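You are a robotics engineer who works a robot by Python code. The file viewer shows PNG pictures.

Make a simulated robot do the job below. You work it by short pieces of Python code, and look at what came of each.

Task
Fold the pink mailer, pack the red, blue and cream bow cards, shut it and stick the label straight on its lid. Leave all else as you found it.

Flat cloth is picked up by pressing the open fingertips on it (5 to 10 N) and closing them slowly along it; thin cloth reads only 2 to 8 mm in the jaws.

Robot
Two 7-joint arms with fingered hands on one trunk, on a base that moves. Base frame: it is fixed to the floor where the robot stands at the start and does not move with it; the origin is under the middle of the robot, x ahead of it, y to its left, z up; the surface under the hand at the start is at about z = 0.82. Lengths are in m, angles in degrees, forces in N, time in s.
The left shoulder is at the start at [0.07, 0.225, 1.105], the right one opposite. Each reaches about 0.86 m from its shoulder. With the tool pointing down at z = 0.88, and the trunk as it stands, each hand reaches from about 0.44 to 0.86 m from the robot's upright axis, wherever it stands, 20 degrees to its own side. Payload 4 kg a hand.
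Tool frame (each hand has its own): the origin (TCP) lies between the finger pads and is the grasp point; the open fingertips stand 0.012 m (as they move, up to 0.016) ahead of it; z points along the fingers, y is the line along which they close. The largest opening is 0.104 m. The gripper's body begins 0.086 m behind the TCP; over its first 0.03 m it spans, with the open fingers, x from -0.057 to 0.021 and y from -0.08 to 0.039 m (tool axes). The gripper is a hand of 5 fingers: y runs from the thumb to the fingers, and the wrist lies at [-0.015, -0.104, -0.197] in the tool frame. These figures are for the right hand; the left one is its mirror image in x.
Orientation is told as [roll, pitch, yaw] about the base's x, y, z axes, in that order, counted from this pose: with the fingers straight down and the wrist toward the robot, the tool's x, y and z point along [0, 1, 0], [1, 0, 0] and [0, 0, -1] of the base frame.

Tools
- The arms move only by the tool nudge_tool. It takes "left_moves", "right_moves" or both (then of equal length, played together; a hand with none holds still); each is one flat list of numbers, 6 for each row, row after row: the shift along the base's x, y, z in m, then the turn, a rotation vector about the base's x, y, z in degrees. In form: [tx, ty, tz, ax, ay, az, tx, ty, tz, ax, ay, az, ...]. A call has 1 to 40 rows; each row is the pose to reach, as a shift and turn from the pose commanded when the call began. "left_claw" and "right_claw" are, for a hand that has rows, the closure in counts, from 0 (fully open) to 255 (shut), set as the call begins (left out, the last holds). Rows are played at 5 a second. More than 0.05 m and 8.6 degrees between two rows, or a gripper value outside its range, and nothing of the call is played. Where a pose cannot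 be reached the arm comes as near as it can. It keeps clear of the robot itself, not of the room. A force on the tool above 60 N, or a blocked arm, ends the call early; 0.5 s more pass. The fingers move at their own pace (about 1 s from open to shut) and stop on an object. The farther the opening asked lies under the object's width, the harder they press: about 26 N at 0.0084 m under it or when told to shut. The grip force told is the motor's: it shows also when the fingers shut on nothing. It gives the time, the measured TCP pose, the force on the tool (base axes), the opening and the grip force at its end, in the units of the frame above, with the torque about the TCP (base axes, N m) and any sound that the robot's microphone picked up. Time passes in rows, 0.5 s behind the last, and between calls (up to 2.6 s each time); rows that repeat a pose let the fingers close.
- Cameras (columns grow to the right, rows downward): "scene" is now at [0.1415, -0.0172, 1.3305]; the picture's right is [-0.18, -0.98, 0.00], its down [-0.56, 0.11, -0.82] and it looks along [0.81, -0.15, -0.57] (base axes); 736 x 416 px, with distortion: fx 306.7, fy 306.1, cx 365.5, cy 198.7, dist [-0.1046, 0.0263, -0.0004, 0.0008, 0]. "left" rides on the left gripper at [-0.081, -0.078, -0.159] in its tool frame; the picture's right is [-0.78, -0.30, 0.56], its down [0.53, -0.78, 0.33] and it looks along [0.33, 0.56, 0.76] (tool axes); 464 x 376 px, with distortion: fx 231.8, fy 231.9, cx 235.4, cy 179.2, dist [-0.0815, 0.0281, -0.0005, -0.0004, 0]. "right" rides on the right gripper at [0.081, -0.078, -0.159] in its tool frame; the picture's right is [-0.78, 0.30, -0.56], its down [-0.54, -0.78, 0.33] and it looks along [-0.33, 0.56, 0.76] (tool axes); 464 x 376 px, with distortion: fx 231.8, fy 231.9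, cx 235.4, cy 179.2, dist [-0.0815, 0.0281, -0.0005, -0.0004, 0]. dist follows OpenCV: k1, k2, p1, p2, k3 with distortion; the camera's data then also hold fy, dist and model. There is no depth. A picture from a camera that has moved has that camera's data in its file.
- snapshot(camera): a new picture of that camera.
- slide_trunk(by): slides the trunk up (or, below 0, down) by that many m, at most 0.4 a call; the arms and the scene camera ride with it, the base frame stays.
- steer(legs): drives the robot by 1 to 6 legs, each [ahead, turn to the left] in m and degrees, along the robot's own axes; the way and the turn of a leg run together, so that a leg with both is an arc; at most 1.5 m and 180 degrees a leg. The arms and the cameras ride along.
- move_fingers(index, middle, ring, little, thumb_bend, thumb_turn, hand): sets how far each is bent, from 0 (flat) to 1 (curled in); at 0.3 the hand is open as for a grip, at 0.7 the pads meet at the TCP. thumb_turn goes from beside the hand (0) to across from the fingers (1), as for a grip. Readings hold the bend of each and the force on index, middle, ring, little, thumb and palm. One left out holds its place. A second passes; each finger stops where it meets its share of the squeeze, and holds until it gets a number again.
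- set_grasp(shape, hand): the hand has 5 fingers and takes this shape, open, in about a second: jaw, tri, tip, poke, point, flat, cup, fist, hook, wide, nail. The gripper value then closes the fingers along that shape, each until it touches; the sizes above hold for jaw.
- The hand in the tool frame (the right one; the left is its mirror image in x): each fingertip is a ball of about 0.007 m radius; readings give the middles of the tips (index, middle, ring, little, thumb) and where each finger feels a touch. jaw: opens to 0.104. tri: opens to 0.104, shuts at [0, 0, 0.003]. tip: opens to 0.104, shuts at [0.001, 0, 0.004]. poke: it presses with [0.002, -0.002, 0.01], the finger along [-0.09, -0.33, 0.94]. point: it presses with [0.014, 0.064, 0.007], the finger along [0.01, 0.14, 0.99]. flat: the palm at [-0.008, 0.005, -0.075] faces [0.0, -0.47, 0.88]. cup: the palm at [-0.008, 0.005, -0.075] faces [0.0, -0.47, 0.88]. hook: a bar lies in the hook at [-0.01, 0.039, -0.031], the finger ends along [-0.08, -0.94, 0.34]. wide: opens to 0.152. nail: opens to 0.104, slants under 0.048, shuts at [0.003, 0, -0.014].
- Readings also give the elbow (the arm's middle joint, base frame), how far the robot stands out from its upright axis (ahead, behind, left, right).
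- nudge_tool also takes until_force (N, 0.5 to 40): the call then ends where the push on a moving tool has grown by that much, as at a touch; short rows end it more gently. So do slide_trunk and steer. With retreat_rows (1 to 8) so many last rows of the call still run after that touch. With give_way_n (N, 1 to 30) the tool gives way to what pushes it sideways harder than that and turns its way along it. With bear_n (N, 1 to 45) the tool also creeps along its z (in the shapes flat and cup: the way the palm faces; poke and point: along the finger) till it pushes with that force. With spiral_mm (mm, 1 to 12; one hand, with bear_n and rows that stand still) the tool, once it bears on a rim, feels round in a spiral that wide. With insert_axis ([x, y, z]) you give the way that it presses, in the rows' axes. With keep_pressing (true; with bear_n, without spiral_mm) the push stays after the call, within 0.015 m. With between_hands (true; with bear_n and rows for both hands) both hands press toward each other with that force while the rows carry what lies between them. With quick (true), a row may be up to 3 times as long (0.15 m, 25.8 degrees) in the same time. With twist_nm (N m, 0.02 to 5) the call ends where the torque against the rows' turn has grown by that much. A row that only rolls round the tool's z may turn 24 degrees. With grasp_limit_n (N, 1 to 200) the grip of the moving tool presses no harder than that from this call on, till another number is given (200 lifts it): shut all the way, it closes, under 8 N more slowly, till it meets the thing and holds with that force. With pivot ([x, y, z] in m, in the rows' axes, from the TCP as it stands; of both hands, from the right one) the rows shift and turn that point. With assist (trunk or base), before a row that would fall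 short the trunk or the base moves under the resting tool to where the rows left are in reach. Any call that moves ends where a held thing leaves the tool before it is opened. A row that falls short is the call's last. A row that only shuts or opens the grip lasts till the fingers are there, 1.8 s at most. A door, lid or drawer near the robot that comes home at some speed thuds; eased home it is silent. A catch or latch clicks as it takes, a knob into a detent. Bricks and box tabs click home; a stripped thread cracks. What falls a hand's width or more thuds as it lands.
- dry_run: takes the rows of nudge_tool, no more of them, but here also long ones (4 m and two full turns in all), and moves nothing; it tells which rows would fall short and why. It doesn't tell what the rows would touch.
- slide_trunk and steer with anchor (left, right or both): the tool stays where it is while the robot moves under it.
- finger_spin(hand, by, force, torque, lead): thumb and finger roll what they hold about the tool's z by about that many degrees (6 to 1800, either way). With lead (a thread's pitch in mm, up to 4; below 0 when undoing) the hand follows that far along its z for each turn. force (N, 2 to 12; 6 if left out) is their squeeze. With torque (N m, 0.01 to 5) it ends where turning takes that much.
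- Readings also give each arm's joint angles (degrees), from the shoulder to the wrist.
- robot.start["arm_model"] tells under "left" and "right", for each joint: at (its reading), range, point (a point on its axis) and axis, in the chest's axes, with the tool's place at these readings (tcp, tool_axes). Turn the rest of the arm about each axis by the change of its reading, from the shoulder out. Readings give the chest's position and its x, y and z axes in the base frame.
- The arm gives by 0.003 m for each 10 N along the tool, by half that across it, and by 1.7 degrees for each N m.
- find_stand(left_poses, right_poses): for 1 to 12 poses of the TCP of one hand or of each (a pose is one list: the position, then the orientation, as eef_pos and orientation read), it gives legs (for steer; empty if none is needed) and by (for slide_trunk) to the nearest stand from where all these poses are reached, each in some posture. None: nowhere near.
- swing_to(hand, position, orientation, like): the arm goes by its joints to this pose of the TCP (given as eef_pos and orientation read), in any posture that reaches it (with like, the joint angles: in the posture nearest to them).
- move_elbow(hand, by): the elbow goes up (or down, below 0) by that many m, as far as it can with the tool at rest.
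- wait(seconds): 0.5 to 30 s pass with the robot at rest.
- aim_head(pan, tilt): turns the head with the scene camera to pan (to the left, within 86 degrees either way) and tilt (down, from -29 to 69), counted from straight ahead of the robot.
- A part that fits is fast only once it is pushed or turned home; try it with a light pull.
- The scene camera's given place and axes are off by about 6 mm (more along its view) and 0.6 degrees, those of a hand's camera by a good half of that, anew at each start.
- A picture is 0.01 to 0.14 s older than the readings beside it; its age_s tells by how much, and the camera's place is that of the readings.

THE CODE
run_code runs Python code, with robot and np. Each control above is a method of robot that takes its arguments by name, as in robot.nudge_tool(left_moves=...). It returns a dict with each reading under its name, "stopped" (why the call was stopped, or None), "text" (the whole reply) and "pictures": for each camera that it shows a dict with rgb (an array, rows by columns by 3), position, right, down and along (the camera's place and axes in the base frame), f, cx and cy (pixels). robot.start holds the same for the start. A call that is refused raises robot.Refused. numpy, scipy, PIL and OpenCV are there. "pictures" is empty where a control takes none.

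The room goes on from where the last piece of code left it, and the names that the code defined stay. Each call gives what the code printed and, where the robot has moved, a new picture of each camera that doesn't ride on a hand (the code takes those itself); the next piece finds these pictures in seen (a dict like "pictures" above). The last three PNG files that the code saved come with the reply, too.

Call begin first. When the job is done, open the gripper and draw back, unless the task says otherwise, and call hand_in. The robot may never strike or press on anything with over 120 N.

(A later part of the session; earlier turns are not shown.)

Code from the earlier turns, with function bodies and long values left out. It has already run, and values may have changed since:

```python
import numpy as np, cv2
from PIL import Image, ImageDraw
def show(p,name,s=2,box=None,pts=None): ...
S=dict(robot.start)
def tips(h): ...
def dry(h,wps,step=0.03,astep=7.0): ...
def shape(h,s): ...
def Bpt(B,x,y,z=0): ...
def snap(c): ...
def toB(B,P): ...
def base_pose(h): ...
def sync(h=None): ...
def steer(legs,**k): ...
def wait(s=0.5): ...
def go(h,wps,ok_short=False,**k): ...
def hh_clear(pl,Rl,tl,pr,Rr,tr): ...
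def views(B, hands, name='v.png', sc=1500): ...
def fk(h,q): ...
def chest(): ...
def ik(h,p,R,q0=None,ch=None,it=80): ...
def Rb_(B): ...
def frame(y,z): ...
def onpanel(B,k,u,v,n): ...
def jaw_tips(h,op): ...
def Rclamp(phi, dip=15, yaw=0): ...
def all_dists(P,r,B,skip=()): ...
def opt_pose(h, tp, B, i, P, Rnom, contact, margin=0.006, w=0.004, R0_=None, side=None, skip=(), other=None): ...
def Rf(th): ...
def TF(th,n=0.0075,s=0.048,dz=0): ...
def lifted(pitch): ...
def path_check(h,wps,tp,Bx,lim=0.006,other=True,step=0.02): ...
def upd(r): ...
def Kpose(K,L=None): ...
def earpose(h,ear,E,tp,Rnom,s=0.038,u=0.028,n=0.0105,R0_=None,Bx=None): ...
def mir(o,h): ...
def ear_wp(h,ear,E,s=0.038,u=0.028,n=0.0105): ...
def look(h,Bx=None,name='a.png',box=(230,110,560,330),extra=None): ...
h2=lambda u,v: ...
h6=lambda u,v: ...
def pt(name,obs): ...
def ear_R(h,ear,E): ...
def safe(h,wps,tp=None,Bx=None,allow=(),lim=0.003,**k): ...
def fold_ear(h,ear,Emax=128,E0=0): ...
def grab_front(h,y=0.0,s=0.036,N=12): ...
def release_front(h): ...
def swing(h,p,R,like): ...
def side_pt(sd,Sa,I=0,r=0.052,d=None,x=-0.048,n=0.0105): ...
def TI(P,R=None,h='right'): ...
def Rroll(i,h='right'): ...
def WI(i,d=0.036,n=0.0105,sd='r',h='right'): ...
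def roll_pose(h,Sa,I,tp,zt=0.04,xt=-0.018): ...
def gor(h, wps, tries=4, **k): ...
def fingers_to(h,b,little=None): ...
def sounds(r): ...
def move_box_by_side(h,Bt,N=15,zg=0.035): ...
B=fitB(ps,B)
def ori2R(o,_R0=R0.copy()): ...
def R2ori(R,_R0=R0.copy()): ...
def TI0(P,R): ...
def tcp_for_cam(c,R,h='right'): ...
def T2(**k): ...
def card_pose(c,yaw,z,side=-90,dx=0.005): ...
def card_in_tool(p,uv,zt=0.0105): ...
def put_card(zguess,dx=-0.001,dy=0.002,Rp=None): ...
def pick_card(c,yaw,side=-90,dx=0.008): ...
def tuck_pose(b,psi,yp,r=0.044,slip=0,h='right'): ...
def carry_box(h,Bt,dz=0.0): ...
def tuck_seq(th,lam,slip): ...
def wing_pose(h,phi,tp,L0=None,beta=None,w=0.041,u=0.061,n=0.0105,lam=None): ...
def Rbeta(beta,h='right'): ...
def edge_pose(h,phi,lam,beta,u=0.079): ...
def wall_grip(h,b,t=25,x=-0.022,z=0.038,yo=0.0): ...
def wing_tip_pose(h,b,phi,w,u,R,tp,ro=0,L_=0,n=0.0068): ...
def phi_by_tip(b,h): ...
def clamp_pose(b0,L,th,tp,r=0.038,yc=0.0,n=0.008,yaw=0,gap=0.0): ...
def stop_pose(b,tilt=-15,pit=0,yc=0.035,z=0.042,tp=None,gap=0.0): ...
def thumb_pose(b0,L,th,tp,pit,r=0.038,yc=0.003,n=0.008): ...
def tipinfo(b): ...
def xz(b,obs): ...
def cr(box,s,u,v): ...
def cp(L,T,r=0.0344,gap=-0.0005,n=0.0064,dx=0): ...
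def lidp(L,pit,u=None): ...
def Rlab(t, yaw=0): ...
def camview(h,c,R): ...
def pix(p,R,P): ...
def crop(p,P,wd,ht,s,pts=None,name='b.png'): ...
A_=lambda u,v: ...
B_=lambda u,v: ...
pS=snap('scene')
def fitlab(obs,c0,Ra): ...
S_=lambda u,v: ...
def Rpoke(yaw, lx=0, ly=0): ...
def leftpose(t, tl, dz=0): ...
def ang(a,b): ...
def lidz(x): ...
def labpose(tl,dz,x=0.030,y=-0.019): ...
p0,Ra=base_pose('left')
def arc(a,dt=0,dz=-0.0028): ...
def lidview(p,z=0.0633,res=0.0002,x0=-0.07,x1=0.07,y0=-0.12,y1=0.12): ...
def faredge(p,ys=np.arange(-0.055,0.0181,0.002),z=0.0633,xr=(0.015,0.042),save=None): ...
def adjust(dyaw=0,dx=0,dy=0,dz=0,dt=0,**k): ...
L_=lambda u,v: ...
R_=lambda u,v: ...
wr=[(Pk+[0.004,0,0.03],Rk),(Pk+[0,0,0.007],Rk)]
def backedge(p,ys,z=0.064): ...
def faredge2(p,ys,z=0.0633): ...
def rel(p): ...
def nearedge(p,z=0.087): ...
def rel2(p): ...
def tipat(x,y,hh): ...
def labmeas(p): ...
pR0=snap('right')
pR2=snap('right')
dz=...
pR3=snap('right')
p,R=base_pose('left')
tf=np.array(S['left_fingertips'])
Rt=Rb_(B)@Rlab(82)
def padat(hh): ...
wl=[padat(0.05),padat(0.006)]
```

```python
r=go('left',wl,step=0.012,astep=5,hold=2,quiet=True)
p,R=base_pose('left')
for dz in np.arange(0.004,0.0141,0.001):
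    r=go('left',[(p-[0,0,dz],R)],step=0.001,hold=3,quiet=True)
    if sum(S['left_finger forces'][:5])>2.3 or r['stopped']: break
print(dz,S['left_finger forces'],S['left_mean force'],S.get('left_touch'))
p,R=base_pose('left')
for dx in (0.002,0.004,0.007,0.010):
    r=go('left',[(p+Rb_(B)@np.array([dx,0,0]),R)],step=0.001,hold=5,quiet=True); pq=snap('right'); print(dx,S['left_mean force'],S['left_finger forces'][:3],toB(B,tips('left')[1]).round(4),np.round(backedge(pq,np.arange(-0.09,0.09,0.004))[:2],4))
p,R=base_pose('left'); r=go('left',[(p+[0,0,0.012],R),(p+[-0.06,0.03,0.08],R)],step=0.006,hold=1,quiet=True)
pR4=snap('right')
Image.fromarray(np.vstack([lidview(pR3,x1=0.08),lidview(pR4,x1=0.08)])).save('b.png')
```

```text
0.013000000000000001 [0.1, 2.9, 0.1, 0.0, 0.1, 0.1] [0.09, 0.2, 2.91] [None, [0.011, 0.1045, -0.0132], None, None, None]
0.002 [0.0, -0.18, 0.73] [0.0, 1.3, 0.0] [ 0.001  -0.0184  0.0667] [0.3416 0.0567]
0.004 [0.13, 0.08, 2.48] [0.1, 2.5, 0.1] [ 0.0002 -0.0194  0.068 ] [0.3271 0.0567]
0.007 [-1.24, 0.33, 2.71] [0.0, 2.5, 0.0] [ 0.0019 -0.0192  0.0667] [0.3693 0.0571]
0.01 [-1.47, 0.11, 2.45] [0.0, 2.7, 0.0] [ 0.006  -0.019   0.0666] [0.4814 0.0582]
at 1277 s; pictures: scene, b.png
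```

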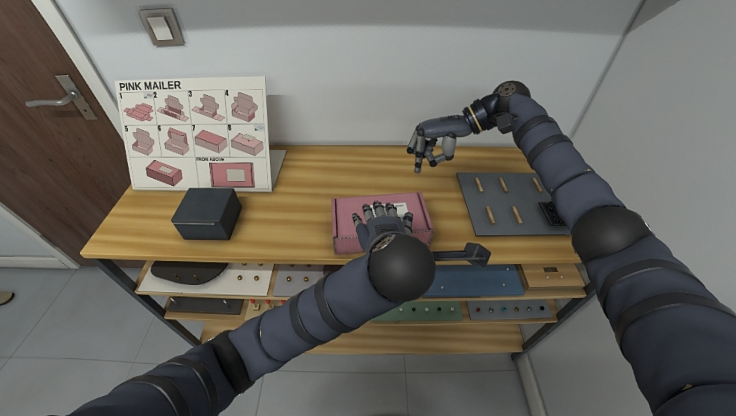

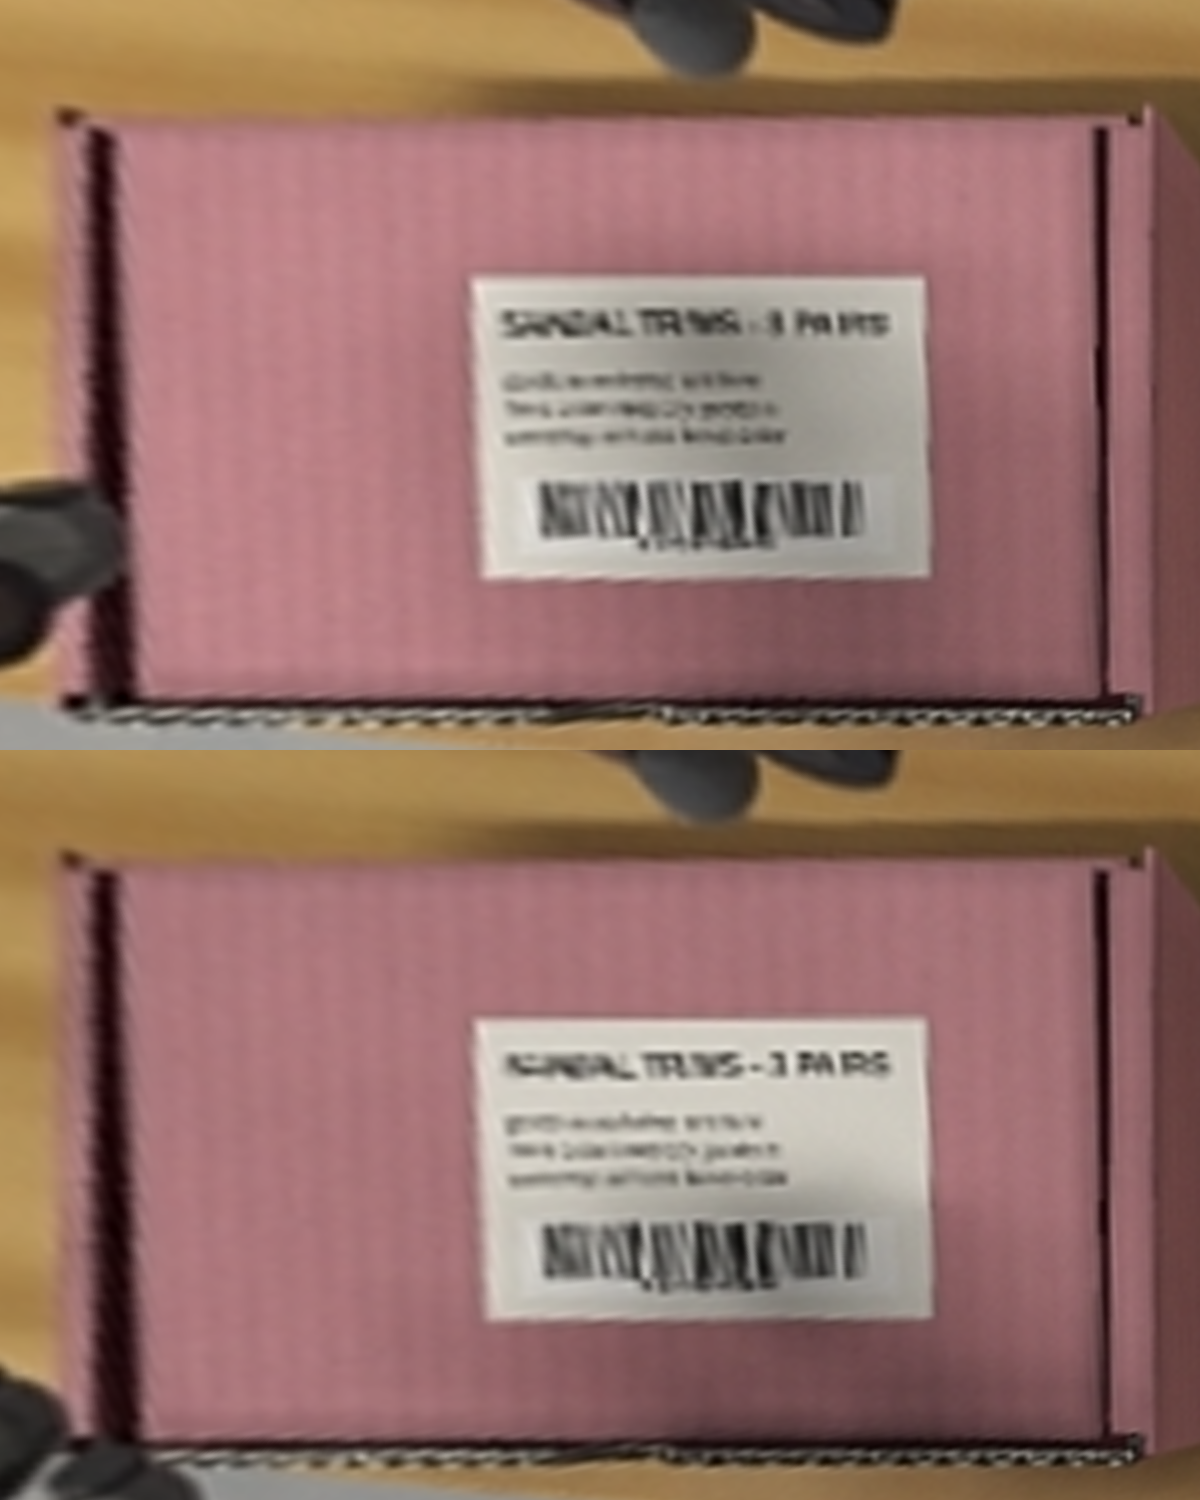

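```python
r=shape('left','jaw')
wl=[(np.array([0.38,0.10,1.02]),Rlab(60)),(np.array([0.36,0.27,1.04]),Rlab(55))]
print(dry('left',wl)); r=safe('left',wl,lim=0.02,step=0.025,claw=0)
p,R=base_pose('right')
wr=[(p+[-0.02,-0.03,0.05],R),(np.array([0.47,-0.22,1.06]),Rpoke(40)),(np.array([0.38,-0.30,1.06]),ori2R([0,-25,5]))]
print(dry('right',wr)); r=safe('right',wr,lim=0.02,step=0.025,astep=6)
r=shape('right','jaw'); r=go('right',[base_pose('right')],claw=0,hold=4)
r=wait(15); print(sounds(r))
pS=snap('scene'); pR=snap('right'); pL=snap('left')
show(pS,'a.png',2.2)
p0=robot.start['pictures']['scene']; Image.fromarray(p0['rgb']).resize((1619,915),Image.LANCZOS).save('b.png')
show(pS,'c.png',8,(320,180,445,265))
```

```text
left hand would fall short: row 6, 7, 8, 9, 10, 11, 12 (row 6: joint 4 at its end (1 is at the shoulder); short by 0.027 m and 4.0 degrees; the last pose is in reach with the trunk moved by 0.15 m; with assist the robot looks for a place from which the rows are in reach)
t=1279.9 stop=None
 l p=[0.3855 0.0760 1.0083] o=[0.0 -26.1 1.0] F=[-0.8 -0.9 0.7] open=0.0996 ff=[0.0, 0.0, 0.0, 0.0, 0.0, 0.1]
  left hand out of reach, approached as far as the arm can: row 6 (row 6: joint 4 at its end (1 is at the shoulder); short by 0.004 m and 0.0 degrees)
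Traceback (most recent call last):
  File "code239", line 3, in <module>
    print(dry('left',wl)); r=safe('left',wl,lim=0.02,step=0.025,claw=0)
                             ~~~~^^^^^^^^^^^^^^^^^^^^^^^^^^^^^^^^^^^^^^
  File "code61", line 9, in safe
    return go(h,wps,**k)
  File "code33", line 6, in go
    if 'out of reach' in r['text'] and not ok_short: raise Short(h)
                                                     ^^^^^^^^^^^^^^
Short: left
at 1280 s; pictures: scene
```

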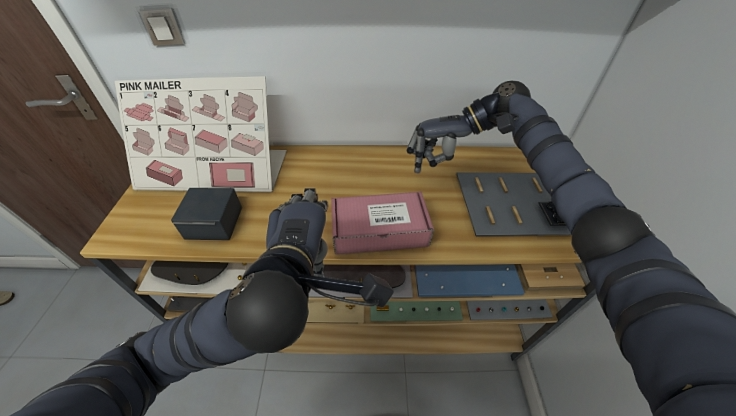

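```python
sync('left')
wl=[(np.array([0.44,0.10,1.02]),Rlab(60)),(np.array([0.46,0.22,1.03]),Rlab(55))]
d=dry('left',wl); print(d)
if 'every row' in d: r=safe('left',wl,lim=0.02,step=0.025,claw=0)
p,R=base_pose('right')
wr=[(p+[-0.02,-0.03,0.05],R),(np.array([0.50,-0.22,1.04]),Rpoke(40)),(np.array([0.47,-0.28,1.04]),ori2R([0,-20,5]))]
d=dry('right',wr); print(d)
if 'every row' in d:
    r=safe('right',wr,lim=0.02,step=0.025,astep=6)
    r=shape('right','jaw'); r=go('right',[base_pose('right')],claw=0,hold=4)
    r=steer([[-0.08,0]])
    r=wait(15); print(sounds(r))
pS=snap('scene')
show(pS,'a.png',2.2)
p0=robot.start['pictures']['scene']; Image.fromarray(p0['rgb']).resize((1619,915),Image.LANCZOS).save('b.png')
crop(pS,[0.55,-0.03,0.86],62,42,8,None,'c.png')
```

```text
every row is in reach
t=1282.0 stop=None
 l p=[0.4597 0.2211 1.0276] o=[-0.0 -35.0 -0.1] F=[-0.1 0.8 0.7] open=0.0996 ff=[0.1, 0.0, 0.1, 0.1, 0.0, 0.1]
every row is in reach
t=1285.9 stop=None
 r p=[0.4686 -0.2811 1.0393] o=[0.2 -20.0 5.0] F=[-0.2 -0.1 0.0] open=0.0 ff=[0.0, 0.1, 0.0, 0.0, 0.0, 0.0]
t=1288.0 stop=None
 r p=[0.4682 -0.2809 1.0395] o=[-0.0 -19.8 5.0] F=[-0.2 -0.2 -0.9] Fm=[-0.2 -0.0 -0.1] open=0.1018 ff=[0.1, 0.0, 0.1, 0.0, 0.0, 0.0]
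robot [-0.1290 -0.0025] 1.0 None
[]
at 1304 s; pictures: scene, a.png, b.png, c.png
```

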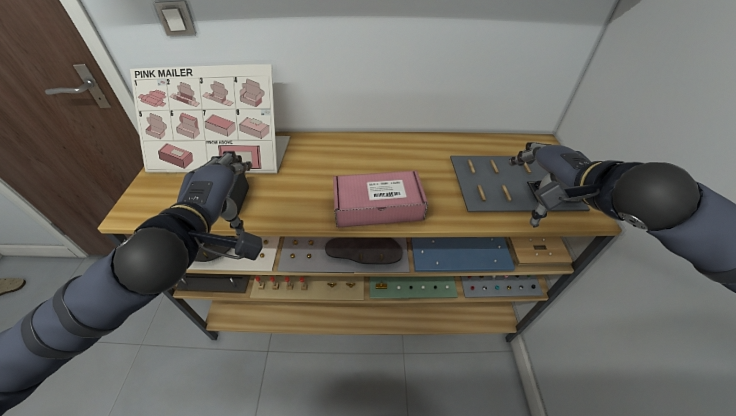

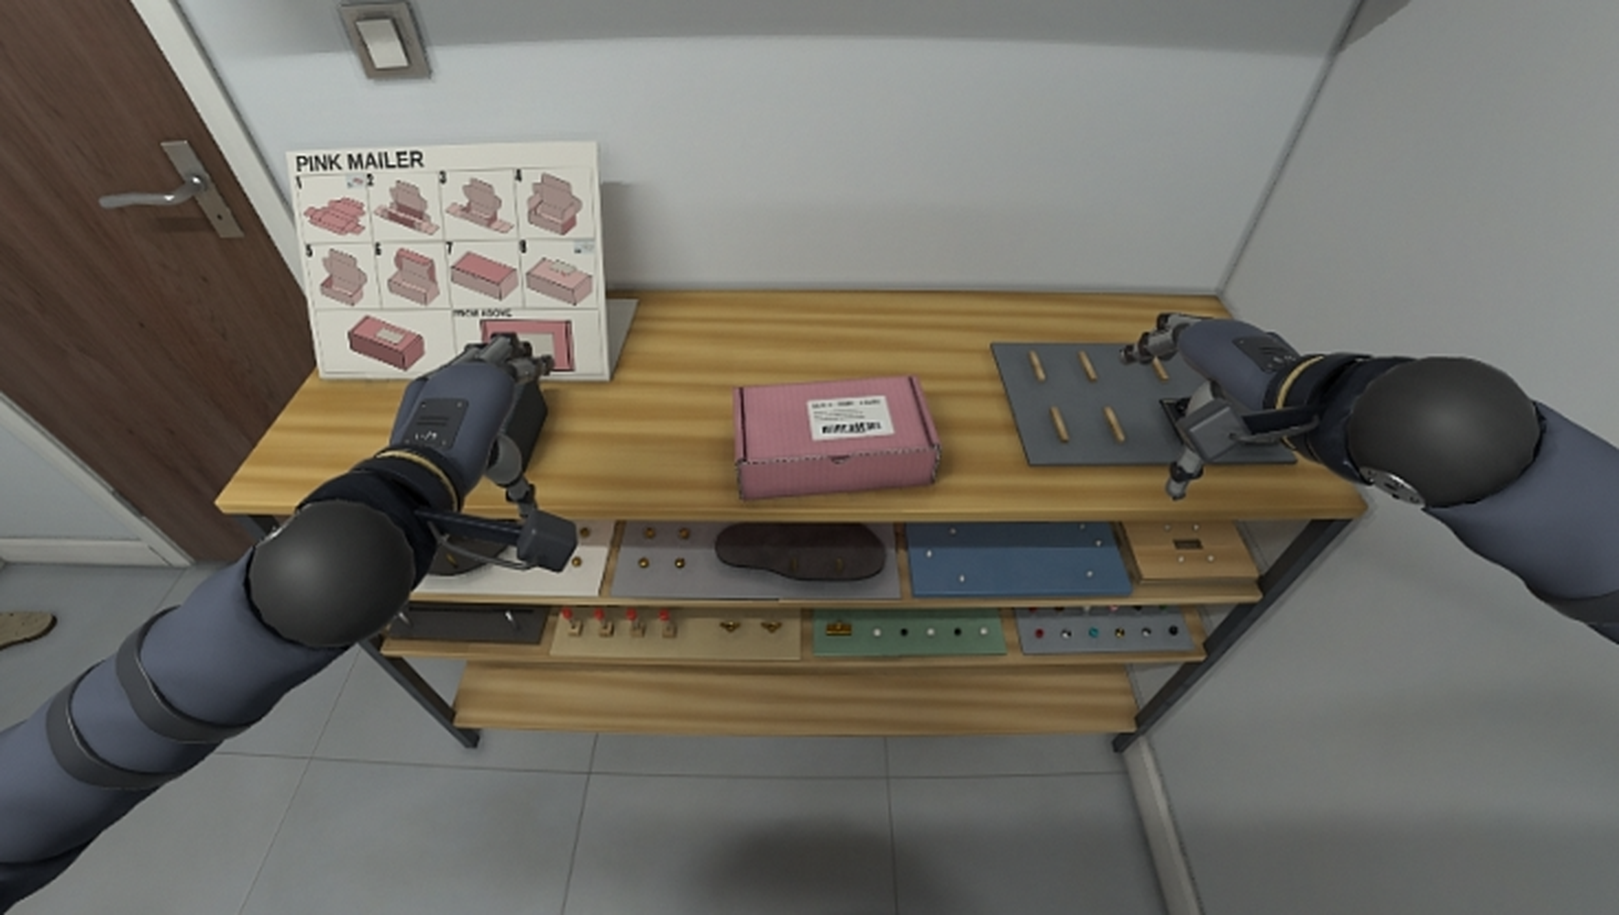

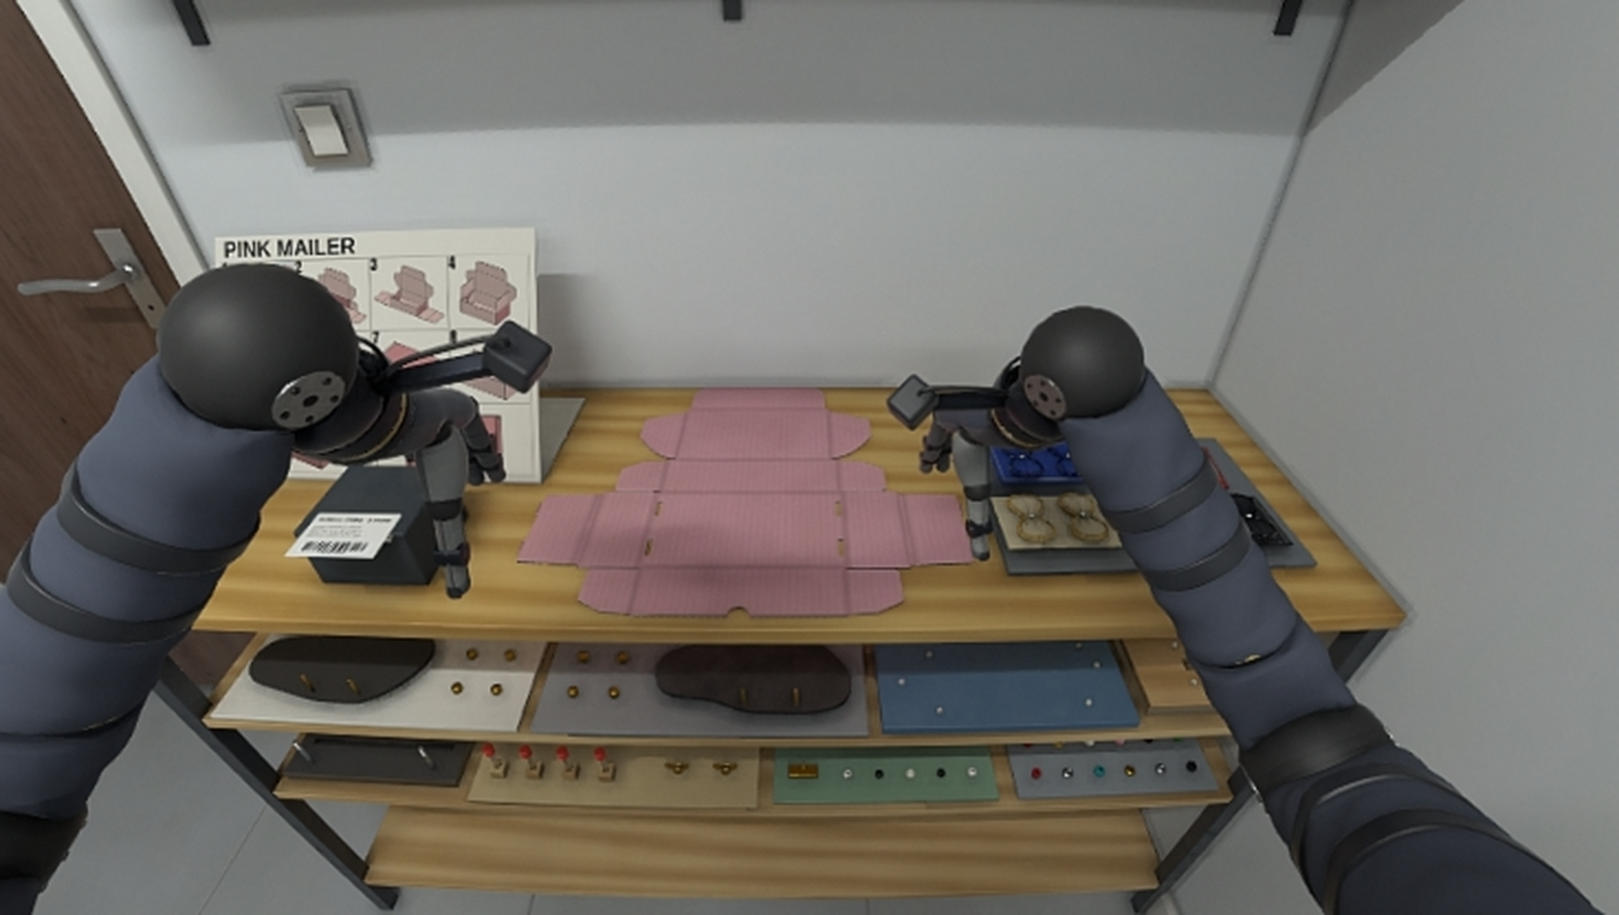

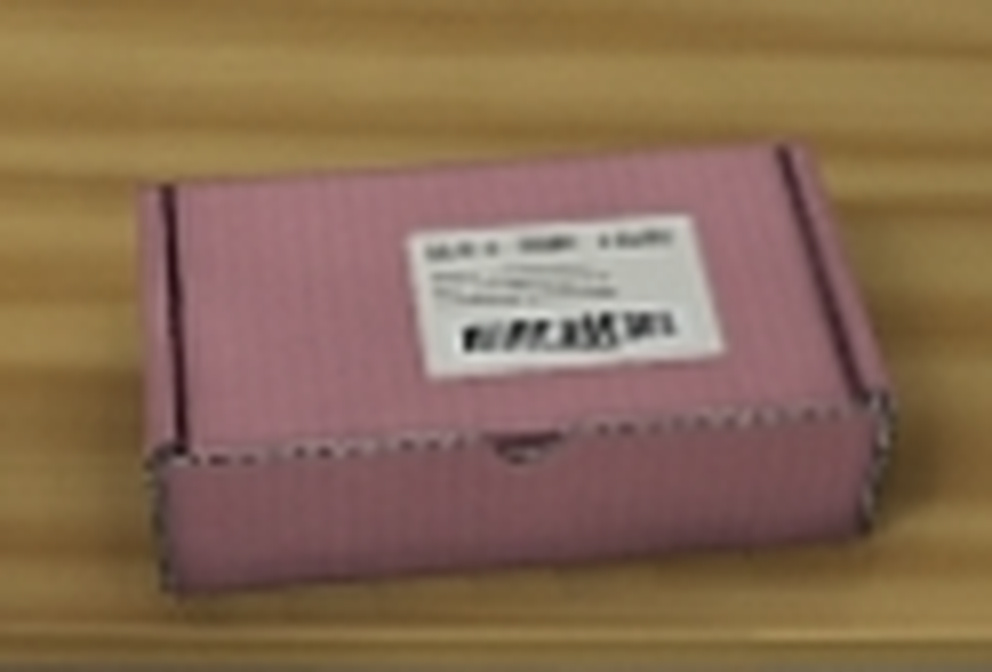

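Request:
hand_in()

```text
Handed in.
```

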